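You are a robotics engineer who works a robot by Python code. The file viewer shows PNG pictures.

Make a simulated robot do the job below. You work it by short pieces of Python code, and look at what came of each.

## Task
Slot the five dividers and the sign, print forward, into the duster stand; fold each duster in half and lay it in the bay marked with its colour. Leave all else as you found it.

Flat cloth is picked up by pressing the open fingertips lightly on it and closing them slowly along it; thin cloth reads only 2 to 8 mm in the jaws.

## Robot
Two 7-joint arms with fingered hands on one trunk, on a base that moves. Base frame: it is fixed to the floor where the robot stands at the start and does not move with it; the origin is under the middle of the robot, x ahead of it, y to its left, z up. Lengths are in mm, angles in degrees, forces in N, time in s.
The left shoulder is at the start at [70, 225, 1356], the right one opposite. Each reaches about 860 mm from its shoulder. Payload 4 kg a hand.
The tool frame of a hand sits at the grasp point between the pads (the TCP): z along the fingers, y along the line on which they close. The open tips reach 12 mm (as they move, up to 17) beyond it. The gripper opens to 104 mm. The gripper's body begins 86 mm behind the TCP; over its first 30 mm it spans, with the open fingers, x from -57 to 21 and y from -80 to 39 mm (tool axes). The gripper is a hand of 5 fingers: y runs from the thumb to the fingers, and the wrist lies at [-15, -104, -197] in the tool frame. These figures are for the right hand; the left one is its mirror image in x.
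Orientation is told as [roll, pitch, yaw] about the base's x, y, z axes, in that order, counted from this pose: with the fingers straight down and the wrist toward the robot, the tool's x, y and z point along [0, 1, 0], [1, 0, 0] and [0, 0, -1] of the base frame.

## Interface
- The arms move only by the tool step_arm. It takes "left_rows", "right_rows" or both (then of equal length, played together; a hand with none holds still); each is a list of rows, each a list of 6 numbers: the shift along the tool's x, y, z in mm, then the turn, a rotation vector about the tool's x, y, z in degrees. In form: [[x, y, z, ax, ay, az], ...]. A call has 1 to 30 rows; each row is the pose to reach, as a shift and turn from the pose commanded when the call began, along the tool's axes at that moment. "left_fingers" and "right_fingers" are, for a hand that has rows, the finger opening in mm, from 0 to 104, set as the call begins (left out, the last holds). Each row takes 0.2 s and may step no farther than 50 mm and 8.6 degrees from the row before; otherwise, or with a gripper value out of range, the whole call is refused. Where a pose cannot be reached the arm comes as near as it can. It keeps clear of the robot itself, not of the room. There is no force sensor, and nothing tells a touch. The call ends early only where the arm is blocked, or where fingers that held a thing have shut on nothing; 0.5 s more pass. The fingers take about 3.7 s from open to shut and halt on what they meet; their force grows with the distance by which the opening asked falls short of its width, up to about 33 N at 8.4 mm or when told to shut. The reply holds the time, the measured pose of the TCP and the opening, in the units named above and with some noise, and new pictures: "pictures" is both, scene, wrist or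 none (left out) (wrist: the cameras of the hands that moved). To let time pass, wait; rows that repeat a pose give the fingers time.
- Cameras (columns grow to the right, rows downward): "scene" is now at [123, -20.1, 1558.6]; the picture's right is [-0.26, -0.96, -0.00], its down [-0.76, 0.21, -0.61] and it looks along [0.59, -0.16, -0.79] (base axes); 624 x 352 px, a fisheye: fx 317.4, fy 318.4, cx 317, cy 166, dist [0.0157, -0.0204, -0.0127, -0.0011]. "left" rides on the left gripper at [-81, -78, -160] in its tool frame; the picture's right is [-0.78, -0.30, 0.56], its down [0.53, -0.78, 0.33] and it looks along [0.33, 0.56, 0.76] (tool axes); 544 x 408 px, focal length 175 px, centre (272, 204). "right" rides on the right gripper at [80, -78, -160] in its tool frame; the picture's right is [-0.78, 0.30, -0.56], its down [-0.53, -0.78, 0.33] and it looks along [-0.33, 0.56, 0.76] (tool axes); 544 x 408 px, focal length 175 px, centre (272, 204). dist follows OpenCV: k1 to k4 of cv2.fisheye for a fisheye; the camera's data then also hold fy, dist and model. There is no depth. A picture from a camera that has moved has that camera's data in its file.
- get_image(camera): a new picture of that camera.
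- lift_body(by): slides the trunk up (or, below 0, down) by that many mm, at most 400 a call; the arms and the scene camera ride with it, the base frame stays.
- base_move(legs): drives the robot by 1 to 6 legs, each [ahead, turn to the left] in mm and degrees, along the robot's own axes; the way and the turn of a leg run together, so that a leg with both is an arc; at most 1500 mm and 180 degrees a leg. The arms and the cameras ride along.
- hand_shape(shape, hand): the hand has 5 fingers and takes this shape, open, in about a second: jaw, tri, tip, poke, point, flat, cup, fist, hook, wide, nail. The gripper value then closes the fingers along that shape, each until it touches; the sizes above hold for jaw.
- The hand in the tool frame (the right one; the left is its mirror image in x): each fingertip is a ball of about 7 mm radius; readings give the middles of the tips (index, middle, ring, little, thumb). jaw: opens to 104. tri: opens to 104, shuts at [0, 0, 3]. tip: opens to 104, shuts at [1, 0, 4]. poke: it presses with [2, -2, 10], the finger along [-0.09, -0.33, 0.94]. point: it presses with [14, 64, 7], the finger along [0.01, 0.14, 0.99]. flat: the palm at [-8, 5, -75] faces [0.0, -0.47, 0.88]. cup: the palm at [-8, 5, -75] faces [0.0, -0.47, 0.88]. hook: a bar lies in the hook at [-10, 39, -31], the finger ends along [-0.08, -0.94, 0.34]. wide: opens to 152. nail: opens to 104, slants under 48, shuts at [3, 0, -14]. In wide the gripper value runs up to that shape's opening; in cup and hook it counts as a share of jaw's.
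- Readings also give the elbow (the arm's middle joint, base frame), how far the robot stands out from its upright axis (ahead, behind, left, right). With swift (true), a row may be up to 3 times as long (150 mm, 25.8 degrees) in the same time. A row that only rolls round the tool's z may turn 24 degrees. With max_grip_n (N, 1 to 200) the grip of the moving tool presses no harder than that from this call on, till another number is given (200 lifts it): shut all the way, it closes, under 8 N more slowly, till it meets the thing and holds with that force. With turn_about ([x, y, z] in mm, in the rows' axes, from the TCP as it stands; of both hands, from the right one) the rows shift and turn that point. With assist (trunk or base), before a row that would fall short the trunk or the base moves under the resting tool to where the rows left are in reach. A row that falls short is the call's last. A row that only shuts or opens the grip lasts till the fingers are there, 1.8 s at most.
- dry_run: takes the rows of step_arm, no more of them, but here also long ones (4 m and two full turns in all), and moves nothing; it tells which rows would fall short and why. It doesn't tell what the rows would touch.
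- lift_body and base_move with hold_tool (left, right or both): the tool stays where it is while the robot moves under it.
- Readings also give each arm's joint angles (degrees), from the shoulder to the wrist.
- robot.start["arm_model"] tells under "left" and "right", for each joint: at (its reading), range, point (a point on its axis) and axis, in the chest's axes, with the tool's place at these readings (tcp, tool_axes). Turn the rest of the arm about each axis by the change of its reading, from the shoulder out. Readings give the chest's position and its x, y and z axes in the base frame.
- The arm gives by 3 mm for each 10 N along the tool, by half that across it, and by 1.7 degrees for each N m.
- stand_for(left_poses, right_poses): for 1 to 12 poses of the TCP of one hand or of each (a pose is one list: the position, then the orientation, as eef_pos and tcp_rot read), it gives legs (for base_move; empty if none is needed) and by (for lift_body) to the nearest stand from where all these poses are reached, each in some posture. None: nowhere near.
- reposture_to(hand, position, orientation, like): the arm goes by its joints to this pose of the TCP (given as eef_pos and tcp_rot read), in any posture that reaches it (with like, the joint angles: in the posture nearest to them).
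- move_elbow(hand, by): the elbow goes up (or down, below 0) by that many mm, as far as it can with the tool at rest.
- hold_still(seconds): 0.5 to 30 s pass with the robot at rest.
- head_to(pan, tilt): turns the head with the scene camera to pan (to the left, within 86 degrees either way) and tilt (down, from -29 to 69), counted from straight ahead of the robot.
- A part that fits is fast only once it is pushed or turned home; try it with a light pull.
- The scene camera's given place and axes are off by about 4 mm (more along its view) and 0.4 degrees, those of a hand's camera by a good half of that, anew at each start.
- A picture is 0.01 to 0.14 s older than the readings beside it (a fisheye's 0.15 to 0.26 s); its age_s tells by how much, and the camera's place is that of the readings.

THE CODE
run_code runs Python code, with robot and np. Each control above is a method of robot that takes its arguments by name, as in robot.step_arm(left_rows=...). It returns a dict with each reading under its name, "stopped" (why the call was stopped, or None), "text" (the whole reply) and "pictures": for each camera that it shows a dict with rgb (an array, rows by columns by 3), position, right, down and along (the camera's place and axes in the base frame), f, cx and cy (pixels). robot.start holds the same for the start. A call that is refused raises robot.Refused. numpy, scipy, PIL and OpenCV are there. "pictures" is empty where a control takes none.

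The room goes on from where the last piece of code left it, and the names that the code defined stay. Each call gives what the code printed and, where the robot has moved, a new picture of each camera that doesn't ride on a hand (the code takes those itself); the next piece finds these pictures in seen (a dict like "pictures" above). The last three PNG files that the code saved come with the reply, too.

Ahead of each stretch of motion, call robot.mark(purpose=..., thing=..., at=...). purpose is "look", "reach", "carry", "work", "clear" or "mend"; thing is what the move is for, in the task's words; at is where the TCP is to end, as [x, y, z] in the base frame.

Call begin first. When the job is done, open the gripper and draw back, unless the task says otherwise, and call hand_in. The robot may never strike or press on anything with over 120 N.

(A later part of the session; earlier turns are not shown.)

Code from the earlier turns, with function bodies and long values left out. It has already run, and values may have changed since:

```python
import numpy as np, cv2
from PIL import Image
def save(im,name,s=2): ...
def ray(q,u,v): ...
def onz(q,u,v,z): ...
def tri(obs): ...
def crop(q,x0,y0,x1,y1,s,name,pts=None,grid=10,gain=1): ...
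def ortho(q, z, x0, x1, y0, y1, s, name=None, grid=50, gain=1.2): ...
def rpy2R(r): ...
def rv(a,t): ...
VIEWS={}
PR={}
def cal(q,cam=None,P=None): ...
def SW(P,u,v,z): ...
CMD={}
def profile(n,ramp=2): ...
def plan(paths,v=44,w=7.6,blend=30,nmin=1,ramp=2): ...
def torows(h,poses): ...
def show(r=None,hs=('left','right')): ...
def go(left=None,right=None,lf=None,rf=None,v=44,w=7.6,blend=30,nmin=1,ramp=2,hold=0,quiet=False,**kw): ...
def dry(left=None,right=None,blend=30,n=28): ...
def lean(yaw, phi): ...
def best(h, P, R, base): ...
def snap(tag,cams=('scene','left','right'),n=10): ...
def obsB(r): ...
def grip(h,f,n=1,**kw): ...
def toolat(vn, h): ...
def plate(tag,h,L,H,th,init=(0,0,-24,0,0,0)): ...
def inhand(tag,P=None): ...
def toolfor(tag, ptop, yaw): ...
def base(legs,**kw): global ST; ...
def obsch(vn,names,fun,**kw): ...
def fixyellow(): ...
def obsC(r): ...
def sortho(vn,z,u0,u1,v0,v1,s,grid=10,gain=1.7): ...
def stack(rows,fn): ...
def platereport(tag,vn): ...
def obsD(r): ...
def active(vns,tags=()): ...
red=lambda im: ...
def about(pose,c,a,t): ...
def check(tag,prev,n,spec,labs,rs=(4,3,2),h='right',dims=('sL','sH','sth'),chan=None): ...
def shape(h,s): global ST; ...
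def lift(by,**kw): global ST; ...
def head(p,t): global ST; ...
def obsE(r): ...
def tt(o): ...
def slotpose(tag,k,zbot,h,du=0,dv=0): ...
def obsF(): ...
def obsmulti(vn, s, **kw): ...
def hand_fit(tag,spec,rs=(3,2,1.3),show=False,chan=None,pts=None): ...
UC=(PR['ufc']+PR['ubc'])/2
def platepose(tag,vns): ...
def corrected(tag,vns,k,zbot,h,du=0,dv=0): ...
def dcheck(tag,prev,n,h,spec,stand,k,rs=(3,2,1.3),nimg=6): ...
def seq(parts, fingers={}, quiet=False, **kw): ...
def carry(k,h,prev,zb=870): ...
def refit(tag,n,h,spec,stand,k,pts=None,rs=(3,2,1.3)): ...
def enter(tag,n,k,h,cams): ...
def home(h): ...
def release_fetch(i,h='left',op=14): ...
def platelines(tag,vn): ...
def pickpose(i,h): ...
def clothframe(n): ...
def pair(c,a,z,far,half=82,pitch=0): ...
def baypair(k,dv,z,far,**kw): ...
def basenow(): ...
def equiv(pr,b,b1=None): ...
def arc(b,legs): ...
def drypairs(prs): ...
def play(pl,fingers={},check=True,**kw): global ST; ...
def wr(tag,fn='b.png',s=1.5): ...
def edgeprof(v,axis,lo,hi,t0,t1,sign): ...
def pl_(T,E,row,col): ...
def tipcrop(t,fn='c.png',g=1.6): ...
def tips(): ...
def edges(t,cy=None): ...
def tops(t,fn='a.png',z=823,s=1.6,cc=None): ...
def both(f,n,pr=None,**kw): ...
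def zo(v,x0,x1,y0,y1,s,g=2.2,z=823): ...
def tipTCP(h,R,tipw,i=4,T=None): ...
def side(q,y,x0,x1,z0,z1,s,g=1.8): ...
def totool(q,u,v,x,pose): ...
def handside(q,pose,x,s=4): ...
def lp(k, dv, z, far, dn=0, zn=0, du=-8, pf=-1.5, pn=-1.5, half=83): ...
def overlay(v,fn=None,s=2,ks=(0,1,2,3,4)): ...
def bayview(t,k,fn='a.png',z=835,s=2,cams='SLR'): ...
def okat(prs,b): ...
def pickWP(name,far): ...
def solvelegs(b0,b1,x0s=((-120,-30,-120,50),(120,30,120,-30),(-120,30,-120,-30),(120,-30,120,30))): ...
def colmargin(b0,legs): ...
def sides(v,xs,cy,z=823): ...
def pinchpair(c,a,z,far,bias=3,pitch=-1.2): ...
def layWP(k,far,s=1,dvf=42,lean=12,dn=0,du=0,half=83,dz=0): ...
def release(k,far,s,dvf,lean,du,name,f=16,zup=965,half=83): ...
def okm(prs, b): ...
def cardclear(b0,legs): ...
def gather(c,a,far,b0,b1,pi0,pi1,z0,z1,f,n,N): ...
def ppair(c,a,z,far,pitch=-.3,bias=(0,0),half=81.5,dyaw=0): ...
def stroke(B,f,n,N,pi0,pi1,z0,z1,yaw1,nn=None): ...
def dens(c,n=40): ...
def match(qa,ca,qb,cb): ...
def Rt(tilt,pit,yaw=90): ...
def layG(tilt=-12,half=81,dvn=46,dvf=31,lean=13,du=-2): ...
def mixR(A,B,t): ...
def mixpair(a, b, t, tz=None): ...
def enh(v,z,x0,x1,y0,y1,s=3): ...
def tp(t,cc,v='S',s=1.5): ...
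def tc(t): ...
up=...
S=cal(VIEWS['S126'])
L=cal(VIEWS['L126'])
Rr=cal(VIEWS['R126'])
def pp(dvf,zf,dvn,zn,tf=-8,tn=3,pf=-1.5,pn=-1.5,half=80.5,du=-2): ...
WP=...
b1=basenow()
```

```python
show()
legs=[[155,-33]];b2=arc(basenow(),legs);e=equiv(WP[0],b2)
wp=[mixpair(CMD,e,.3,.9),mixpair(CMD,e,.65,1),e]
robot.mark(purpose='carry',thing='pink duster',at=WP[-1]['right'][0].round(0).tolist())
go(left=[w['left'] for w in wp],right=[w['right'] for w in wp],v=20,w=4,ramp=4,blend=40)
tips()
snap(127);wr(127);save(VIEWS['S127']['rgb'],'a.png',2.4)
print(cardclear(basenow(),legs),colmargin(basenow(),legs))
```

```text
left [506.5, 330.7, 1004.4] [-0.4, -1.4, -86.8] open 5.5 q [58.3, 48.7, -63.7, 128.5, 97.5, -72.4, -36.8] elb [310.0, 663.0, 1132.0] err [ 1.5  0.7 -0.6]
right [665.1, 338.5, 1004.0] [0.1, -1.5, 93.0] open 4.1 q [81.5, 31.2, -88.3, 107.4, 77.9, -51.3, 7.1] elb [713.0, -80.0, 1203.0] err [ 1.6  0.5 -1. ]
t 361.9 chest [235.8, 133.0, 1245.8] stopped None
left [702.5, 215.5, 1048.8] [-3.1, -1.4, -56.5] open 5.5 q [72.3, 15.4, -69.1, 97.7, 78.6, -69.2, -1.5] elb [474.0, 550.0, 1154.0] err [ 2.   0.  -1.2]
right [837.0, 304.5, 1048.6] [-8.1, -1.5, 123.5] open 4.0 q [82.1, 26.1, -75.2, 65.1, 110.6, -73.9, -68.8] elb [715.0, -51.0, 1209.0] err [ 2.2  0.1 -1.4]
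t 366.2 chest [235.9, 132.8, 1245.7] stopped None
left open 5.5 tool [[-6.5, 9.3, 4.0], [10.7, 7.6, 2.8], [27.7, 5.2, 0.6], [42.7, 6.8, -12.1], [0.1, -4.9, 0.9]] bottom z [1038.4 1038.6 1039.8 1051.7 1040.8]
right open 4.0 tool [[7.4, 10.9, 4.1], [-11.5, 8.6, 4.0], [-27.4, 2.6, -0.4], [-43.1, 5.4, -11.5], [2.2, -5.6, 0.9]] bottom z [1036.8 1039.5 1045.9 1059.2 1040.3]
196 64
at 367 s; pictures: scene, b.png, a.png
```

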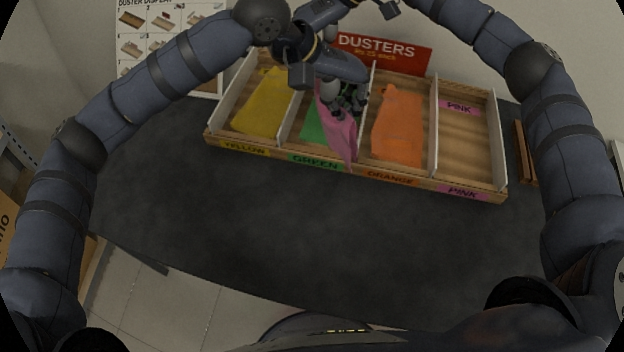

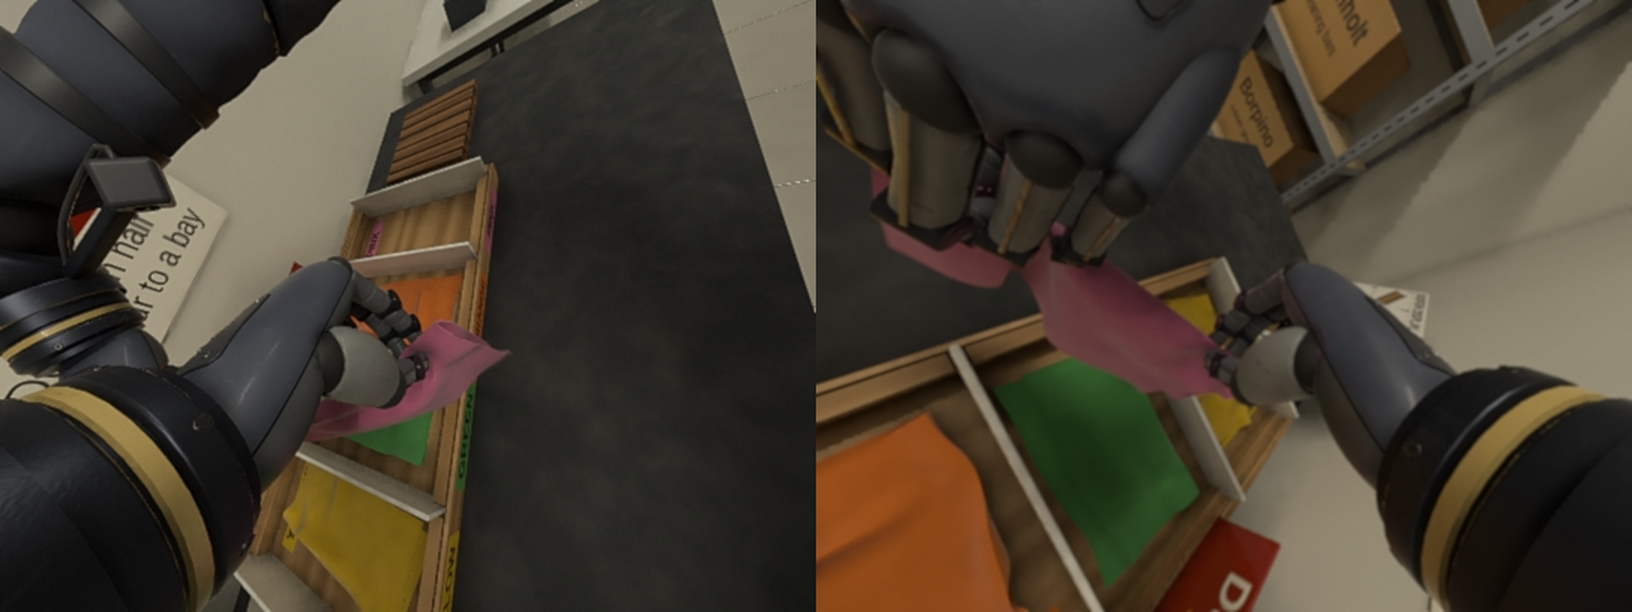

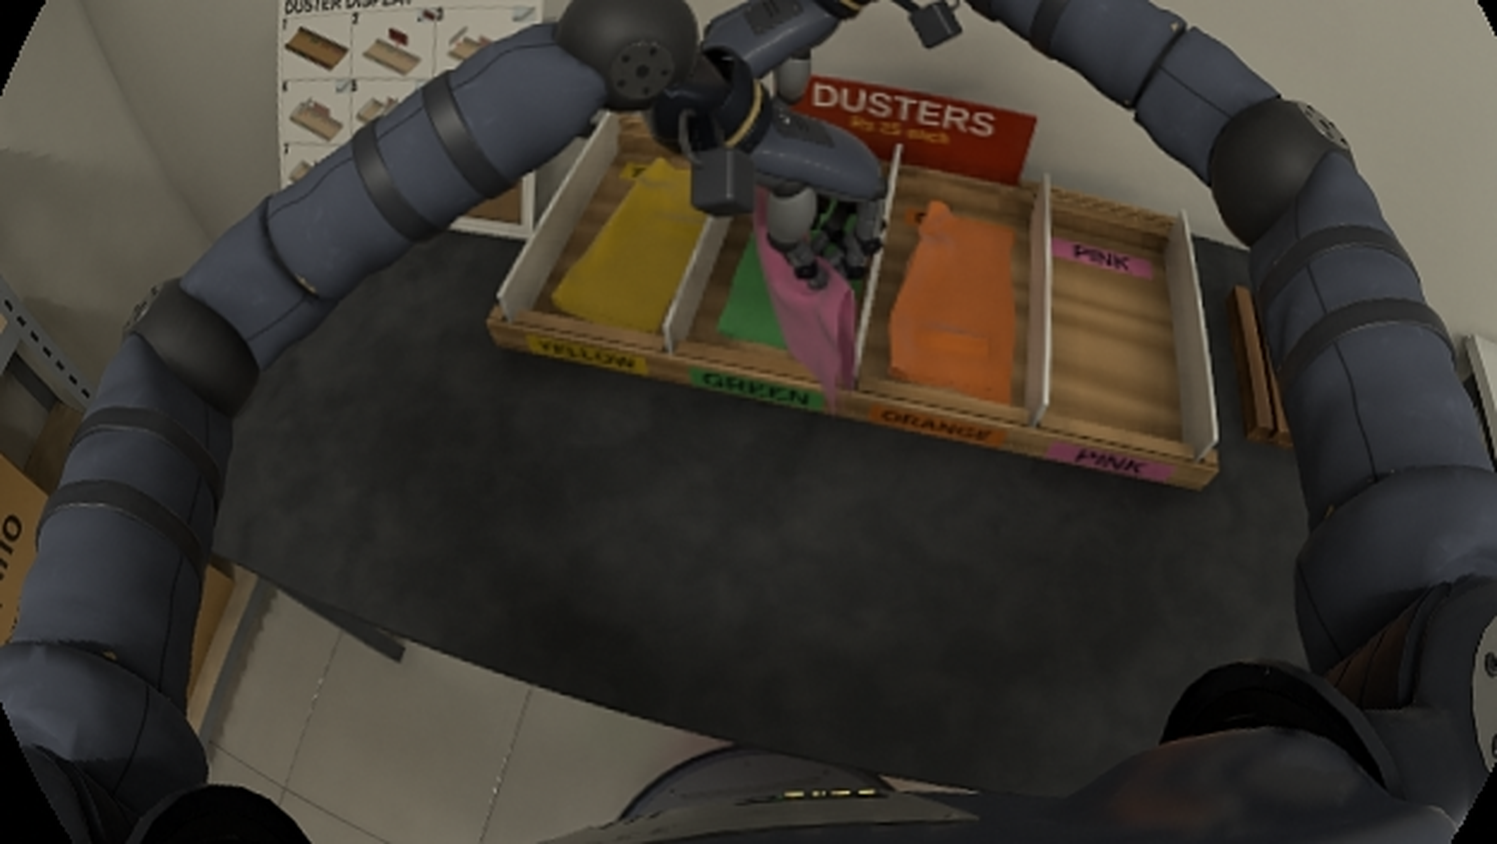

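```python
base(legs)
print(basenow(),{h:(CMD[h][0]-WP[0][h][0]).round(1) for h in CMD})
snap(128);wr(128);overlay('S128','a.png',s=2.4)
```

```text
base [387.3, 149.9, -9.8] None
left [826.6, -30.5, 1048.9] [-3.0, -1.5, -89.0] open 5.6 q [72.2, 15.5, -69.0, 97.8, 78.6, -69.2, -1.5] elb [813.0, 375.0, 1154.0] err [0. 0. 0.]
right [987.6, -27.4, 1049.4] [-8.1, -1.4, 91.0] open 4.0 q [82.1, 26.1, -75.1, 65.3, 110.5, -73.9, -68.6] elb [695.0, -263.0, 1209.0] err [0. 0. 0.]
t 369.7 chest [388.4, 149.6, 1245.7] stopped None
(388.4, 149.6, np.float64(-9.922012464369228), 1245.7) {'left': array([ 4.1,  4.5, -1.1]), 'right': array([ 4.1,  6.2, -0.6])}
at 371 s; pictures: scene, b.png, a.png
```

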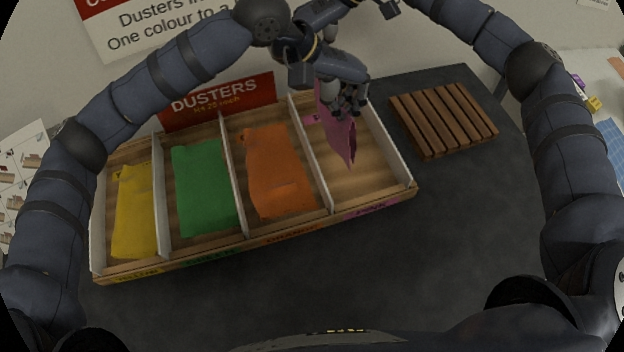

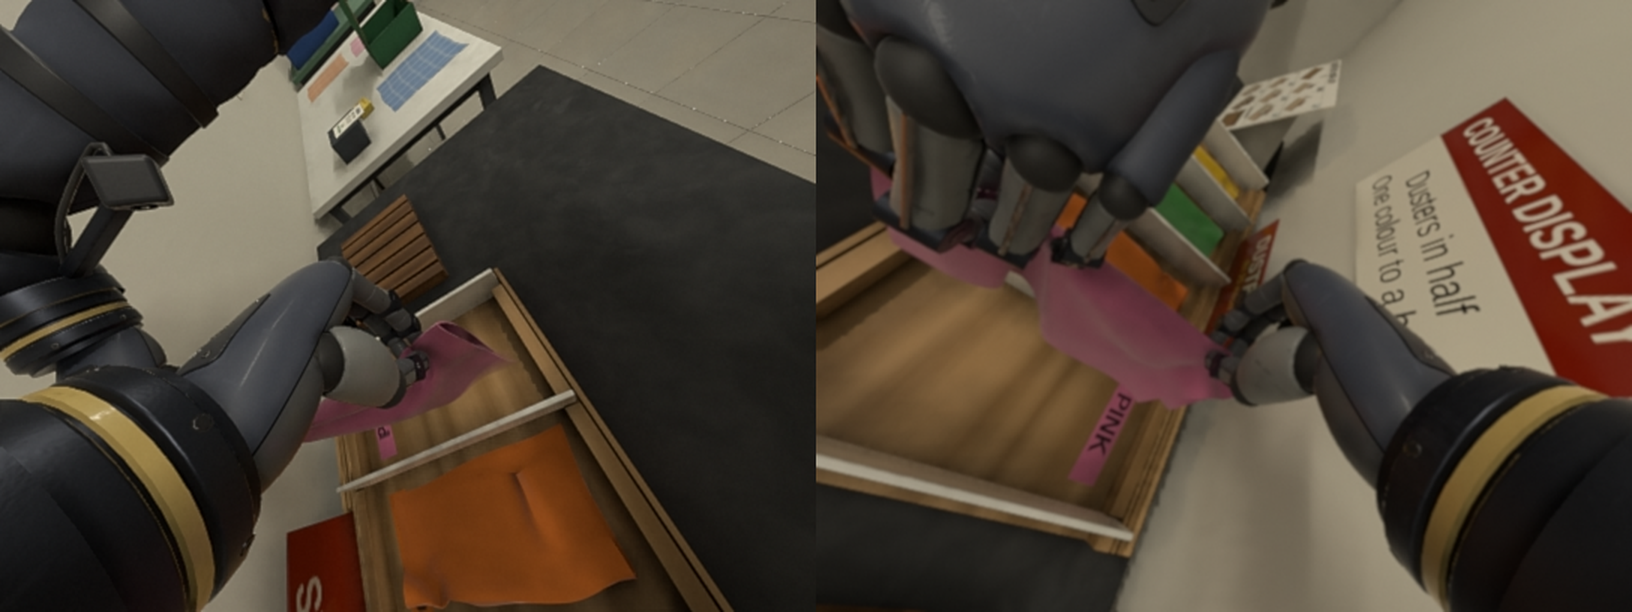

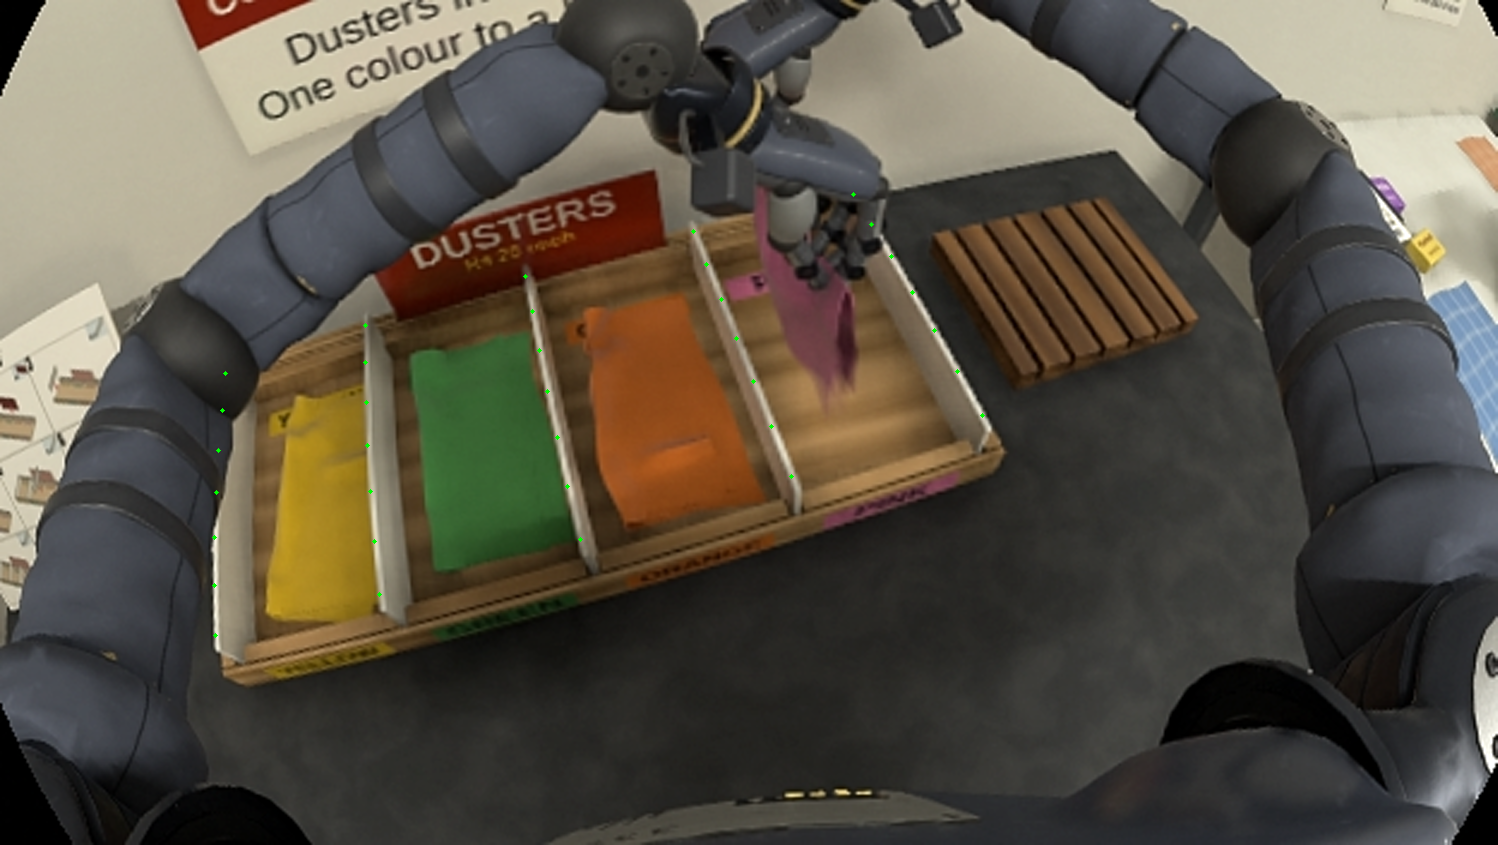

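```python
import functools
pq=functools.partial(pp,du=2)
ws=[pq(48,1020,48,1020),pq(52,984,52,982),pq(71,977,69,970)]
go(left=[w['left'] for w in ws],right=[w['right'] for w in ws],v=15,w=4,ramp=3,blend=12)
snap(129);wr(129)
crop(VIEWS['S129'],285,70,400,200,7,'a.png',gain=1.5)
crop(VIEWS['R129'],60,140,310,330,5.5,'c.png',gain=2.2)
```

```text
left [826.9, -5.8, 969.7] [-3.0, -1.4, -89.0] open 5.6 q [63.8, 20.3, -72.4, 99.6, 73.6, -63.2, -6.0] elb [795.0, 405.0, 1112.0] err [ 0.6  0.2 -0.3]
right [987.2, -2.4, 976.5] [-8.1, -1.4, 91.0] open 4.0 q [75.0, 23.3, -75.8, 64.4, 106.3, -67.9, -70.4] elb [696.0, -247.0, 1170.0] err [ 0.1  0.1 -0.5]
t 373.2 chest [388.8, 149.3, 1245.7] stopped None
at 373 s; pictures: scene, b.png, a.png, c.png
```

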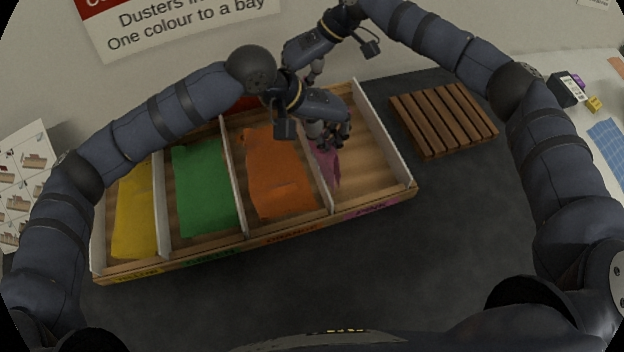

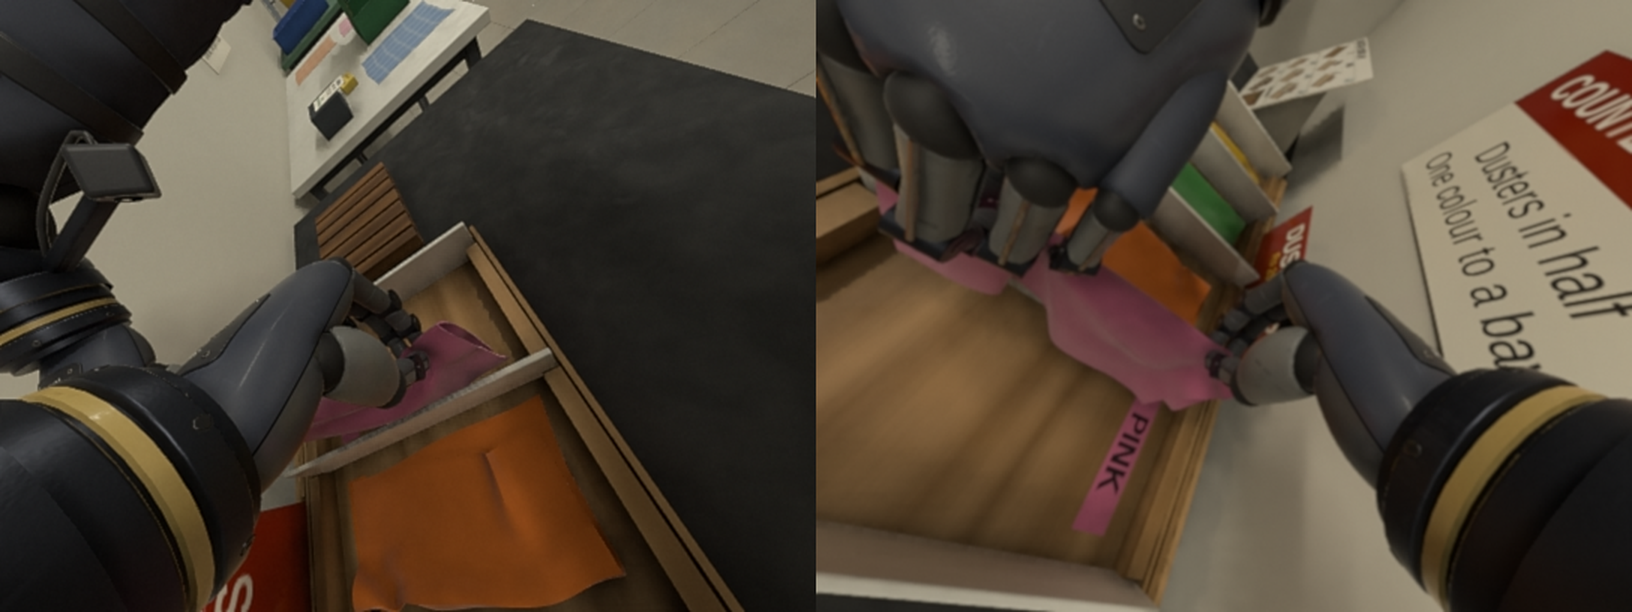

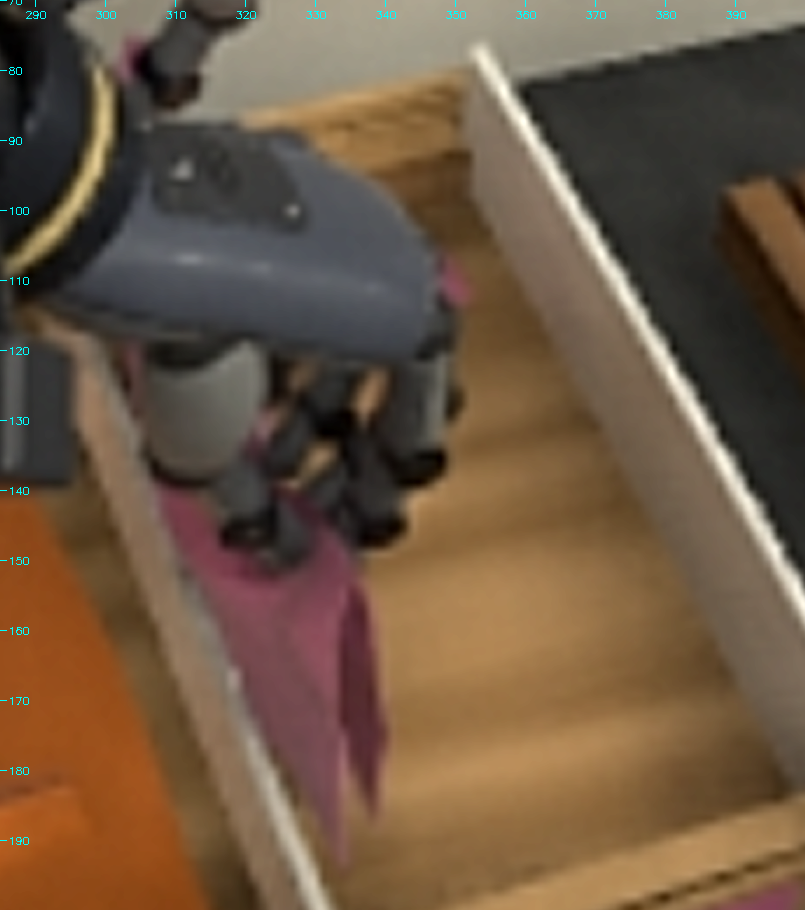

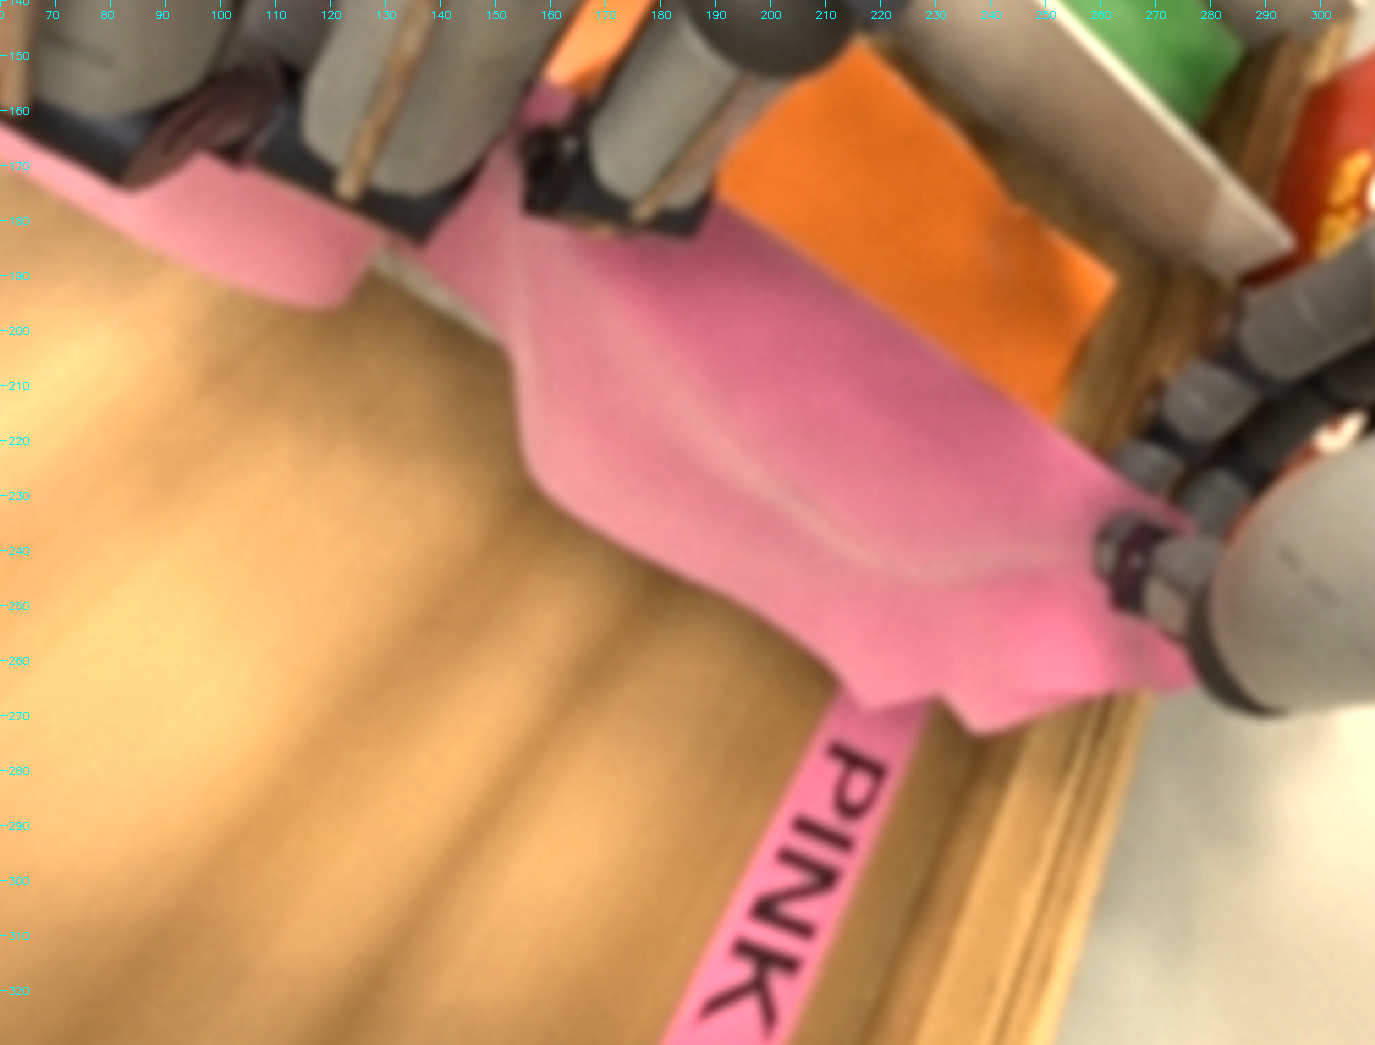

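```python
Rr=cal(VIEWS['R129']);print([onz(Rr,217,269,z).round(0) for z in(840,850,860)],[onz(Rr,238,273.5,z).round(0) for z in(870,885,900)])
ws=[pq(68,964,67,955),pq(42,938,42,930)]
go(left=[w['left'] for w in ws],right=[w['right'] for w in ws],v=9,w=4,ramp=2,blend=8)
snap(130);wr(130)
crop(VIEWS['S130'],285,70,400,200,7,'a.png',gain=1.5)
crop(VIEWS['R130'],60,140,310,330,5.5,'c.png',gain=2.2)
```

```text
[array([1007.,  -28.,  840.]), array([1003.,  -30.,  850.]), array([998., -32., 860.])] [array([1029.,  -26.,  870.]), array([1020.,  -29.,  885.]), array([1012.,  -33.,  900.])]
left [826.3, -33.2, 929.5] [-3.1, -1.3, -89.5] open 5.6 q [60.9, 15.6, -74.8, 93.0, 70.7, -59.8, -8.6] elb [789.0, 379.0, 1093.0] err [-0.3 -0.2 -0.5]
right [987.4, -31.9, 937.8] [-8.1, -1.4, 91.0] open 4.0 q [71.9, 24.7, -76.5, 61.0, 107.7, -66.8, -77.0] elb [688.0, -254.0, 1155.0] err [ 0.  -0.4 -0.2]
t 375.4 chest [388.6, 149.1, 1245.8] stopped None
at 376 s; pictures: scene, b.png, a.png, c.png
```

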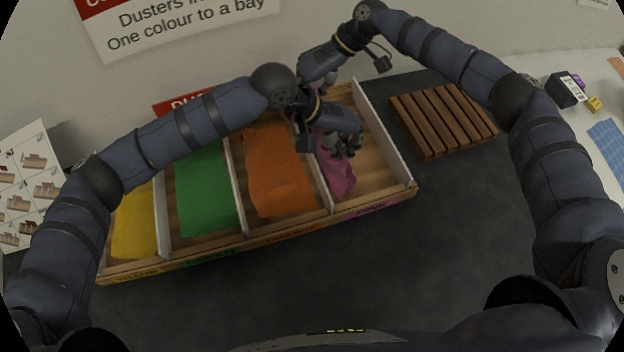

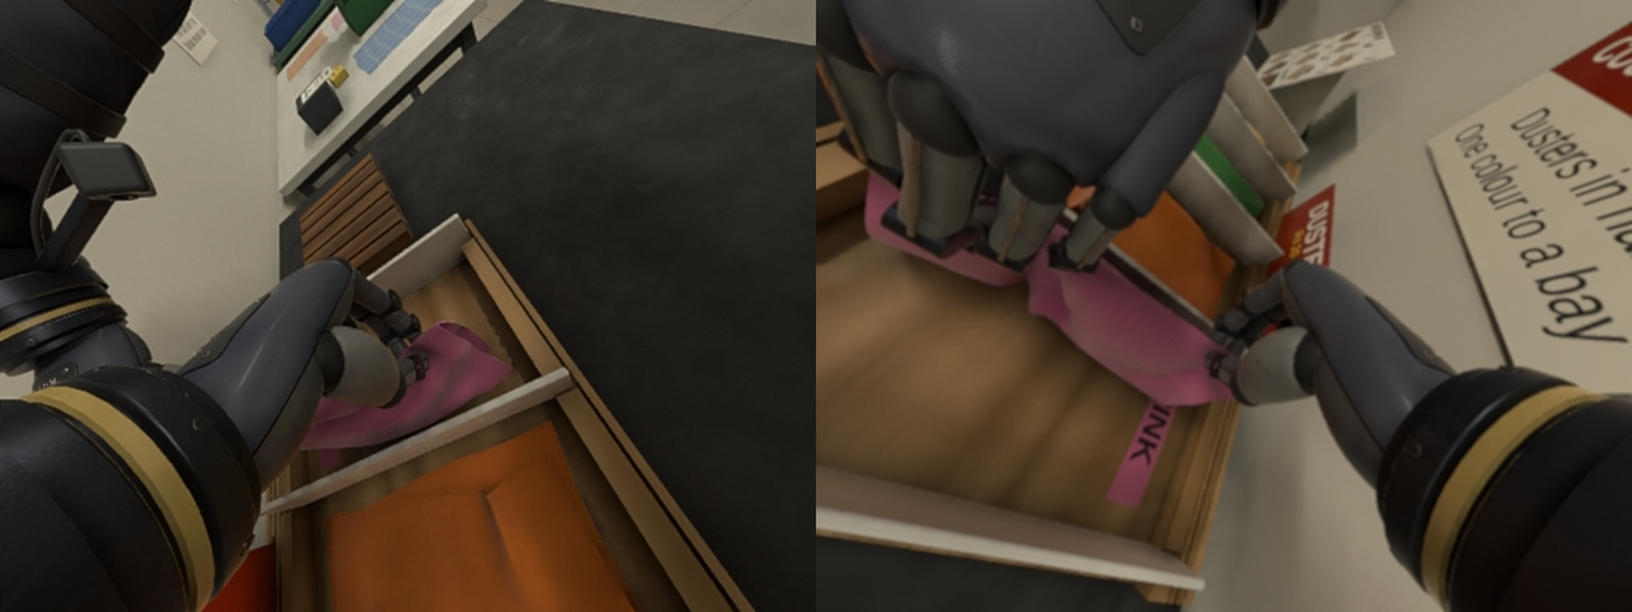

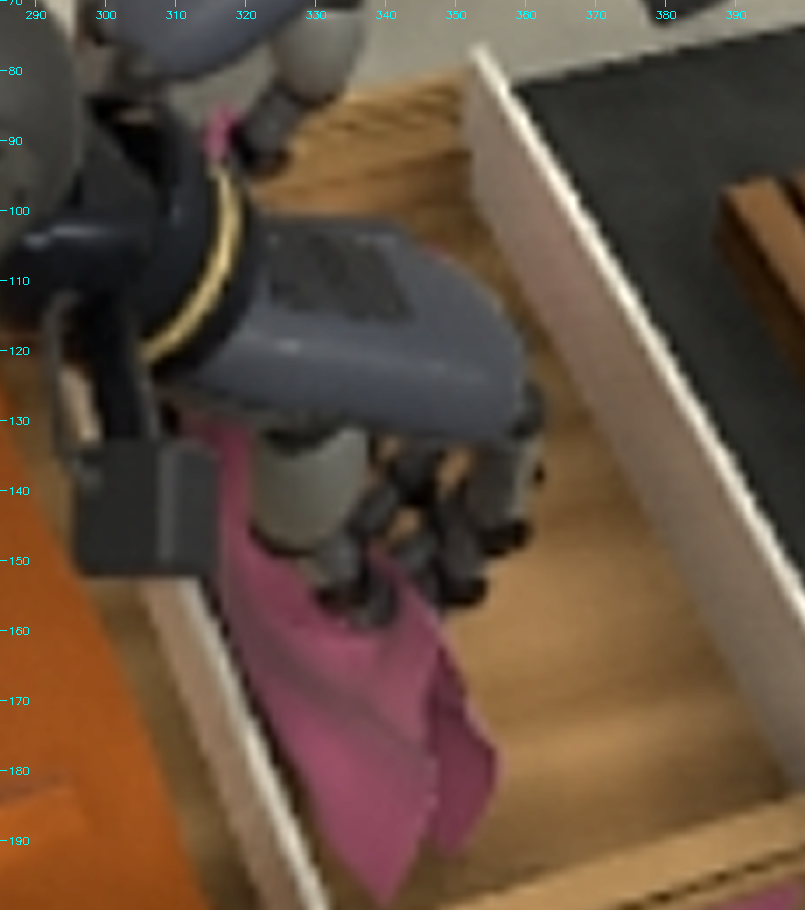

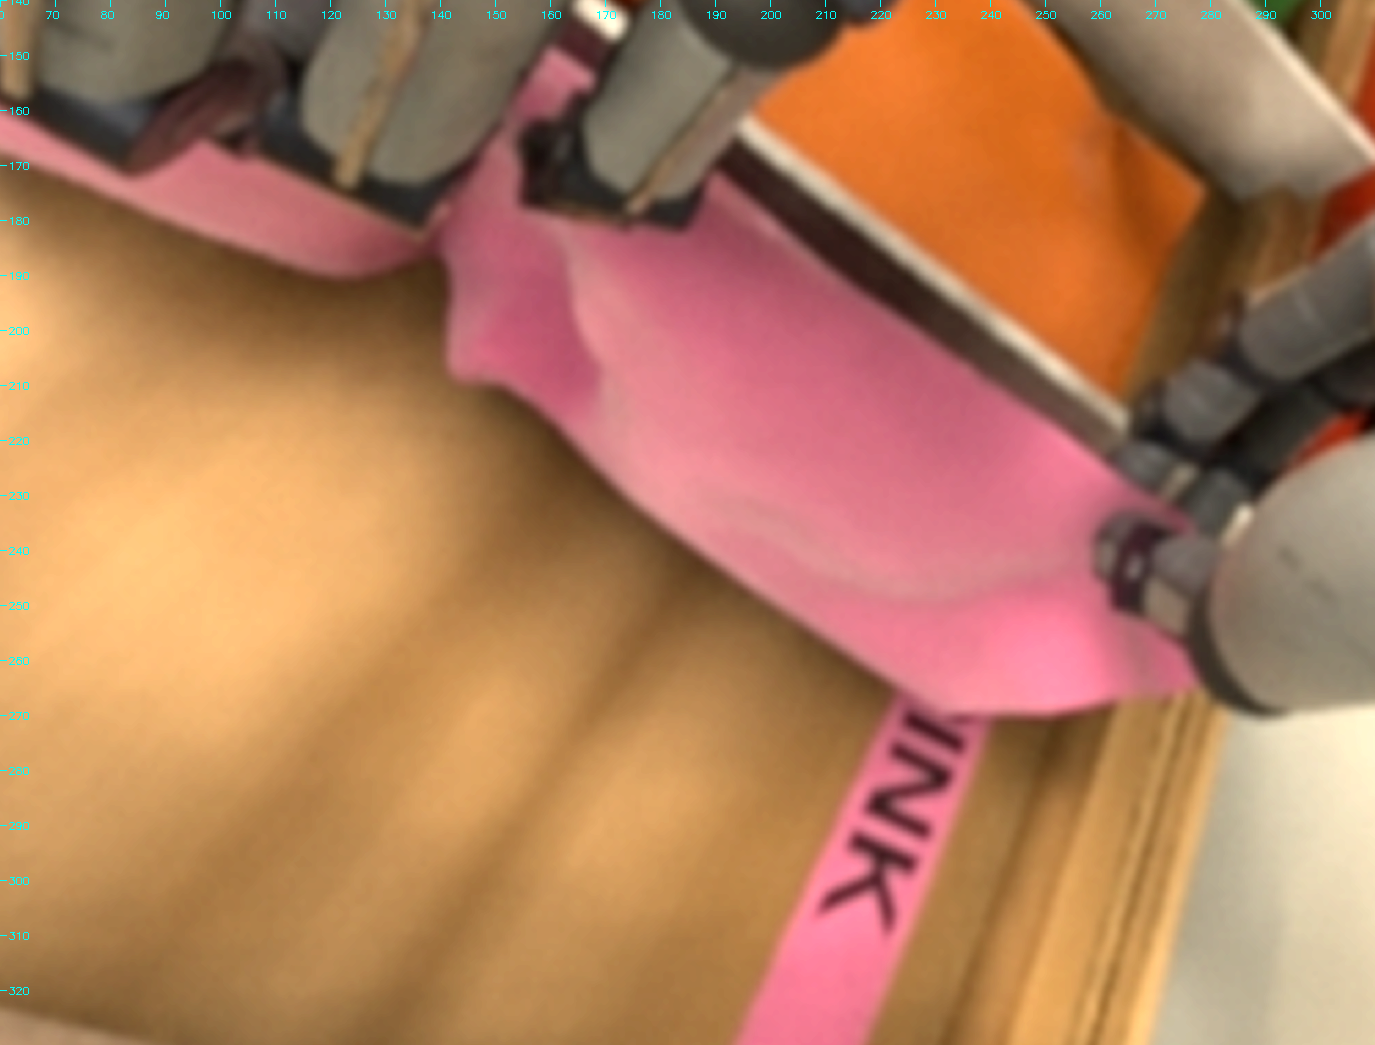

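```python
crop(VIEWS['L130'],165,200,365,350,7,'a.png',gain=2.4)
Image.fromarray(np.hstack([ortho(cal(VIEWS[v]),836,750,1060,-110,40,3,gain=2.2,grid=25) for v in('L130','R130','S130')])).save('b.png')
```

```text
at 376 s; pictures: a.png, b.png
```

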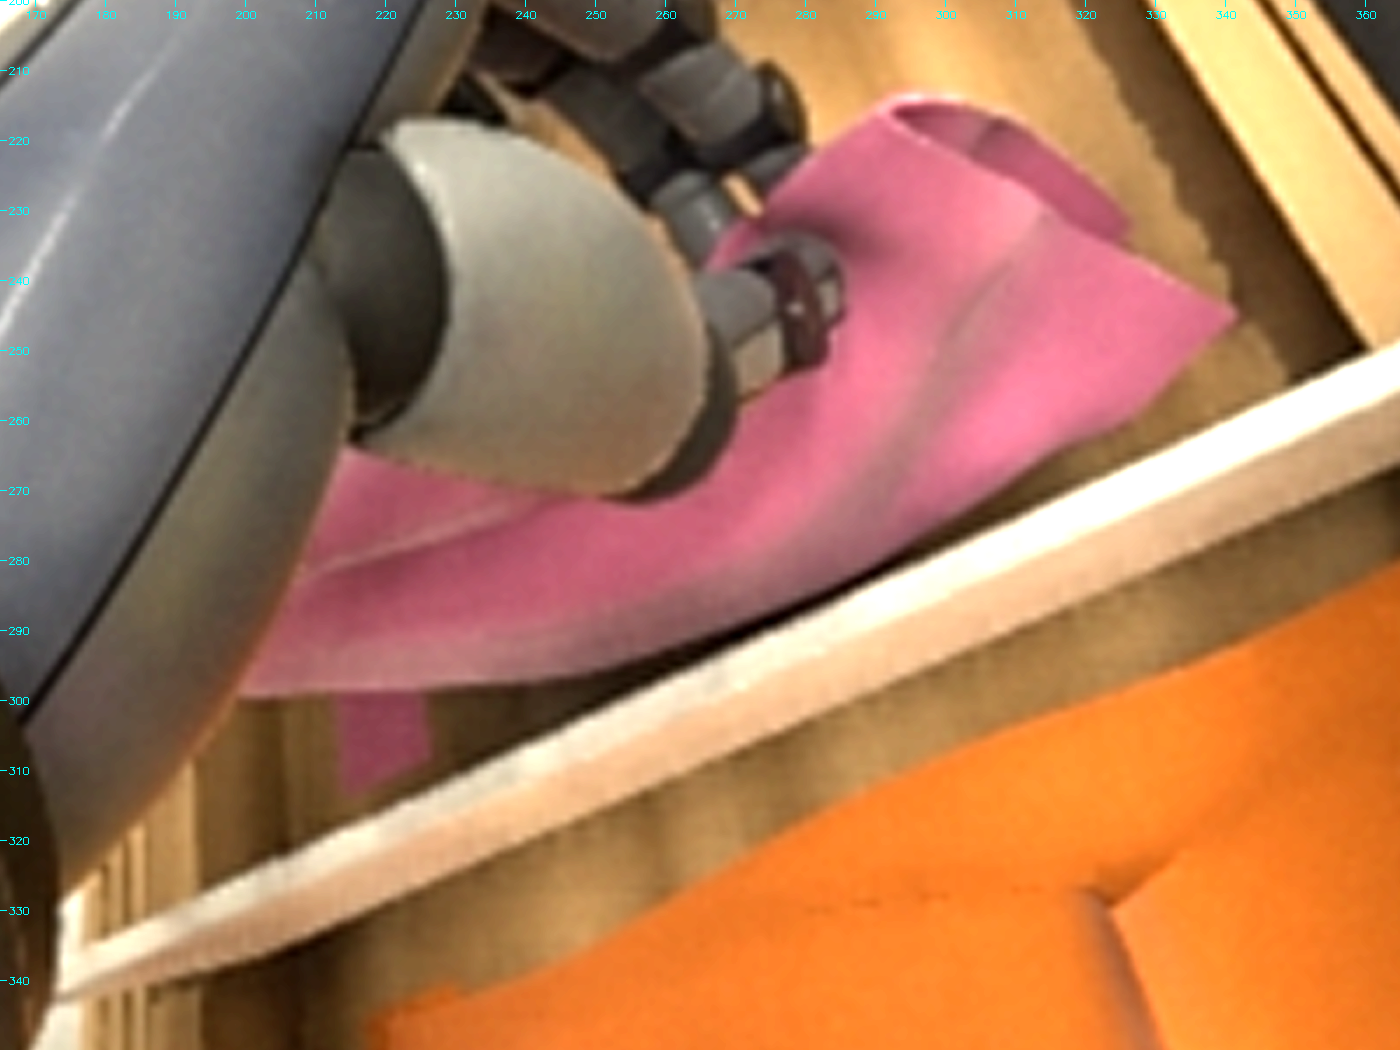

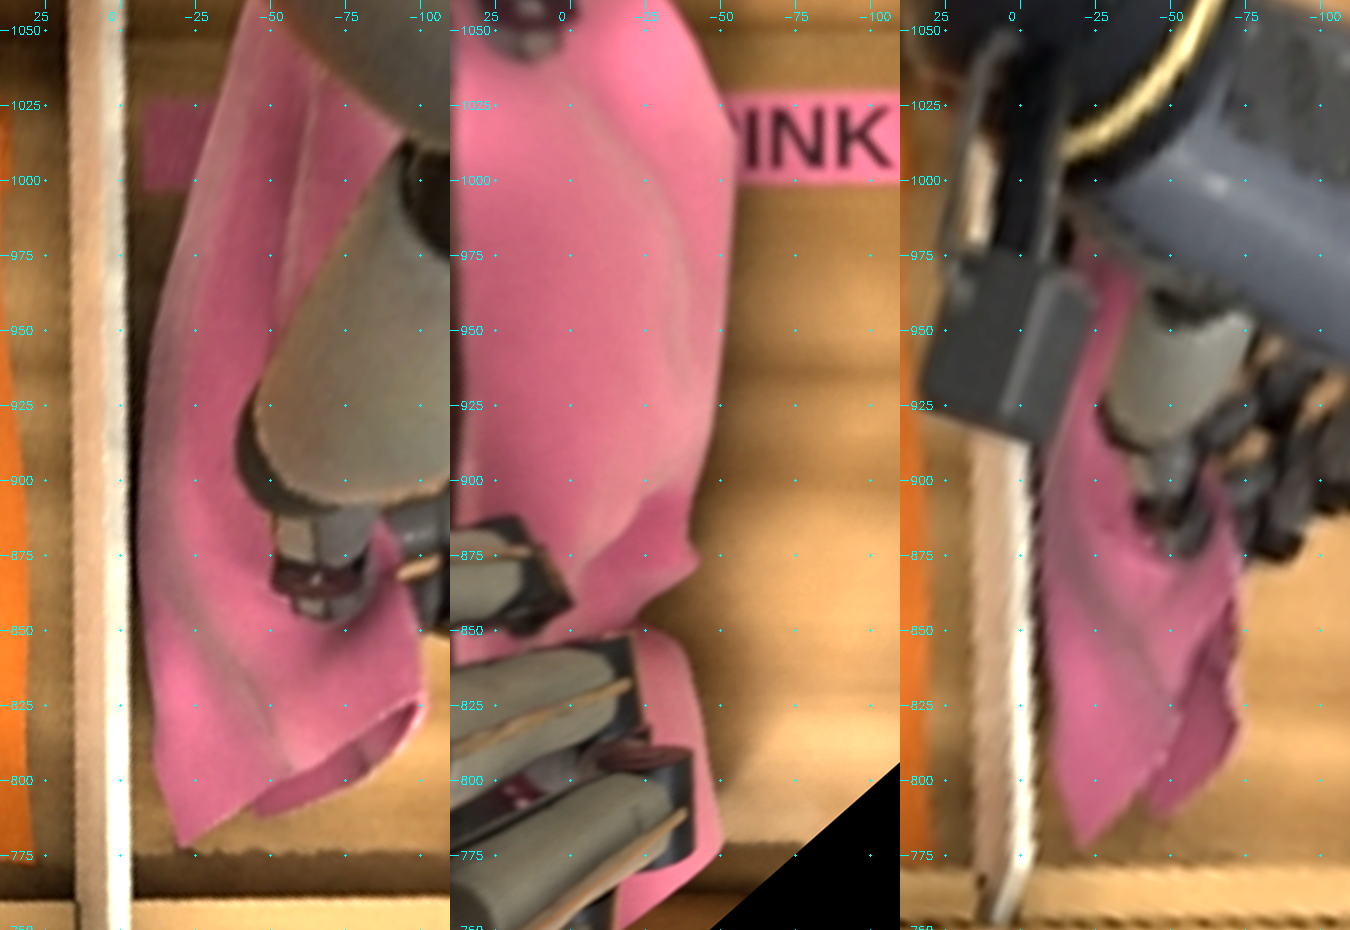

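```python
ws=[pq(37,921,28,918),pq(8,892,-3,889,pn=-7,pf=-3)]
go(left=[w['left'] for w in ws],right=[w['right'] for w in ws],v=10,w=4,ramp=2,blend=10)
snap(131);wr(131,'c.png')
Image.fromarray(np.hstack([ortho(cal(VIEWS[v]),836,750,1060,-170,30,2.6,gain=2.2,grid=25) for v in('L131','R131','S131')])).save('b.png')
```

```text
left [826.9, -78.2, 888.5] [-3.1, -6.6, -86.5] open 5.6 q [55.5, 10.4, -75.8, 85.5, 65.0, -50.5, -9.1] elb [772.0, 352.0, 1064.0] err [-0.2 -0.3 -0.5]
right [988.0, -66.5, 891.3] [-7.9, -2.7, 93.4] open 4.0 q [67.5, 23.7, -74.0, 51.3, 109.6, -69.6, -89.9] elb [683.0, -247.0, 1132.0] err [ 0.4 -1.  -0.7]
t 377.8 chest [388.6, 149.1, 1245.8] stopped None
at 378 s; pictures: scene, c.png, b.png
```

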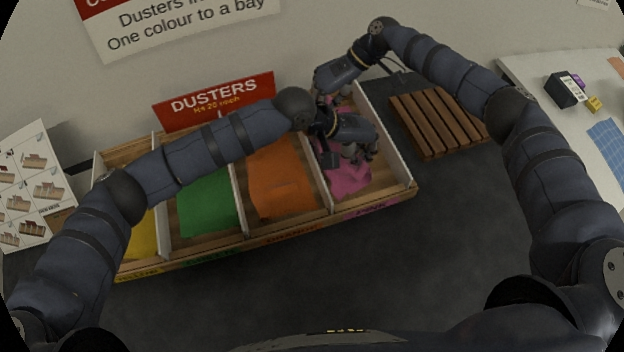

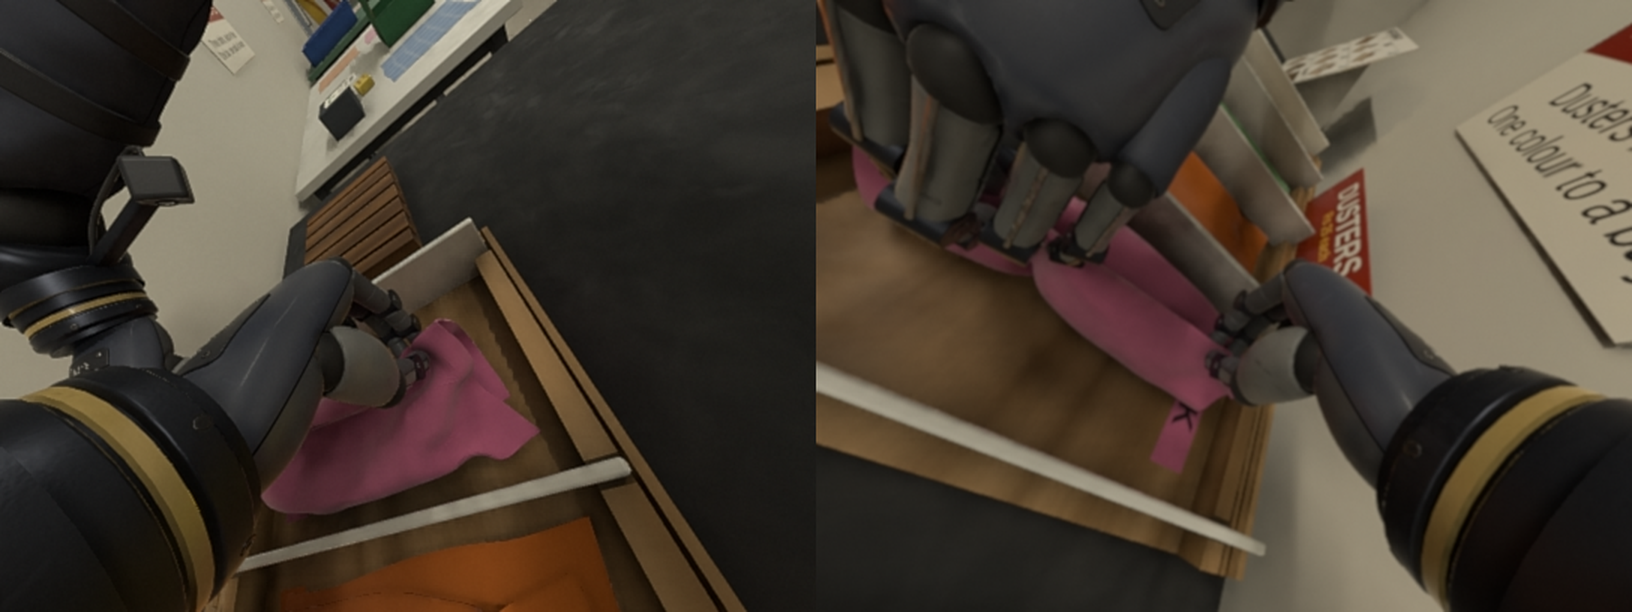

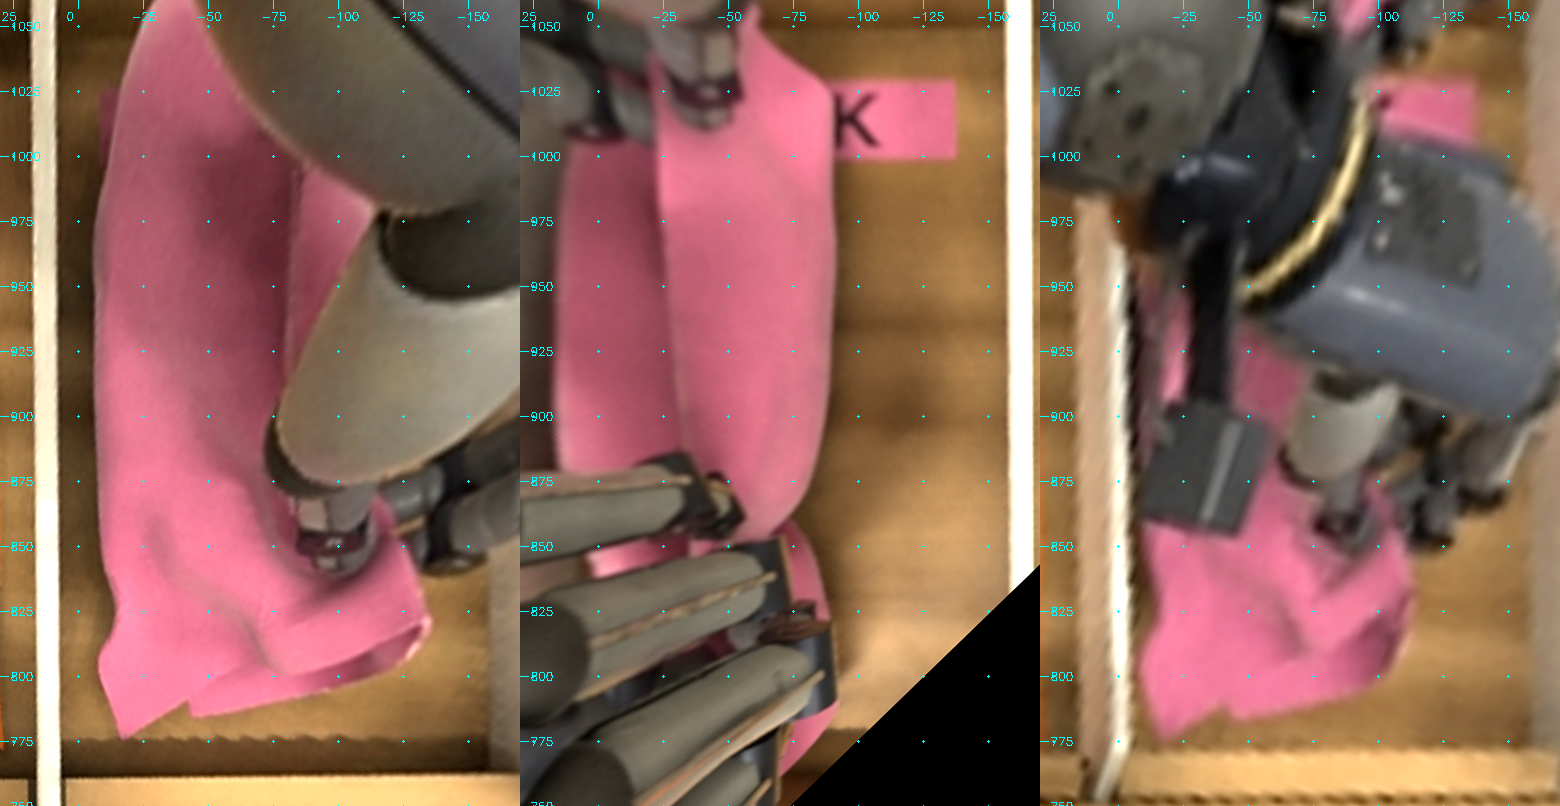

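```python
crop(VIEWS['L131'],160,200,375,365,6.5,'a.png',gain=2.4)
crop(VIEWS['R131'],100,110,310,300,6,'b.png',gain=2.4)
crop(VIEWS['S131'],295,80,400,210,7,'c.png',gain=1.6)
for v in'LRS':print(cal(VIEWS[v+'131'])['position'])
```

```text
[ 751.59259368   12.02779433 1042.20407517]
[ 890.46871695 -156.30643897 1035.83514142]
[ 503.52278587  117.36067949 1443.09443741]
at 378 s; pictures: a.png, b.png, c.png
```

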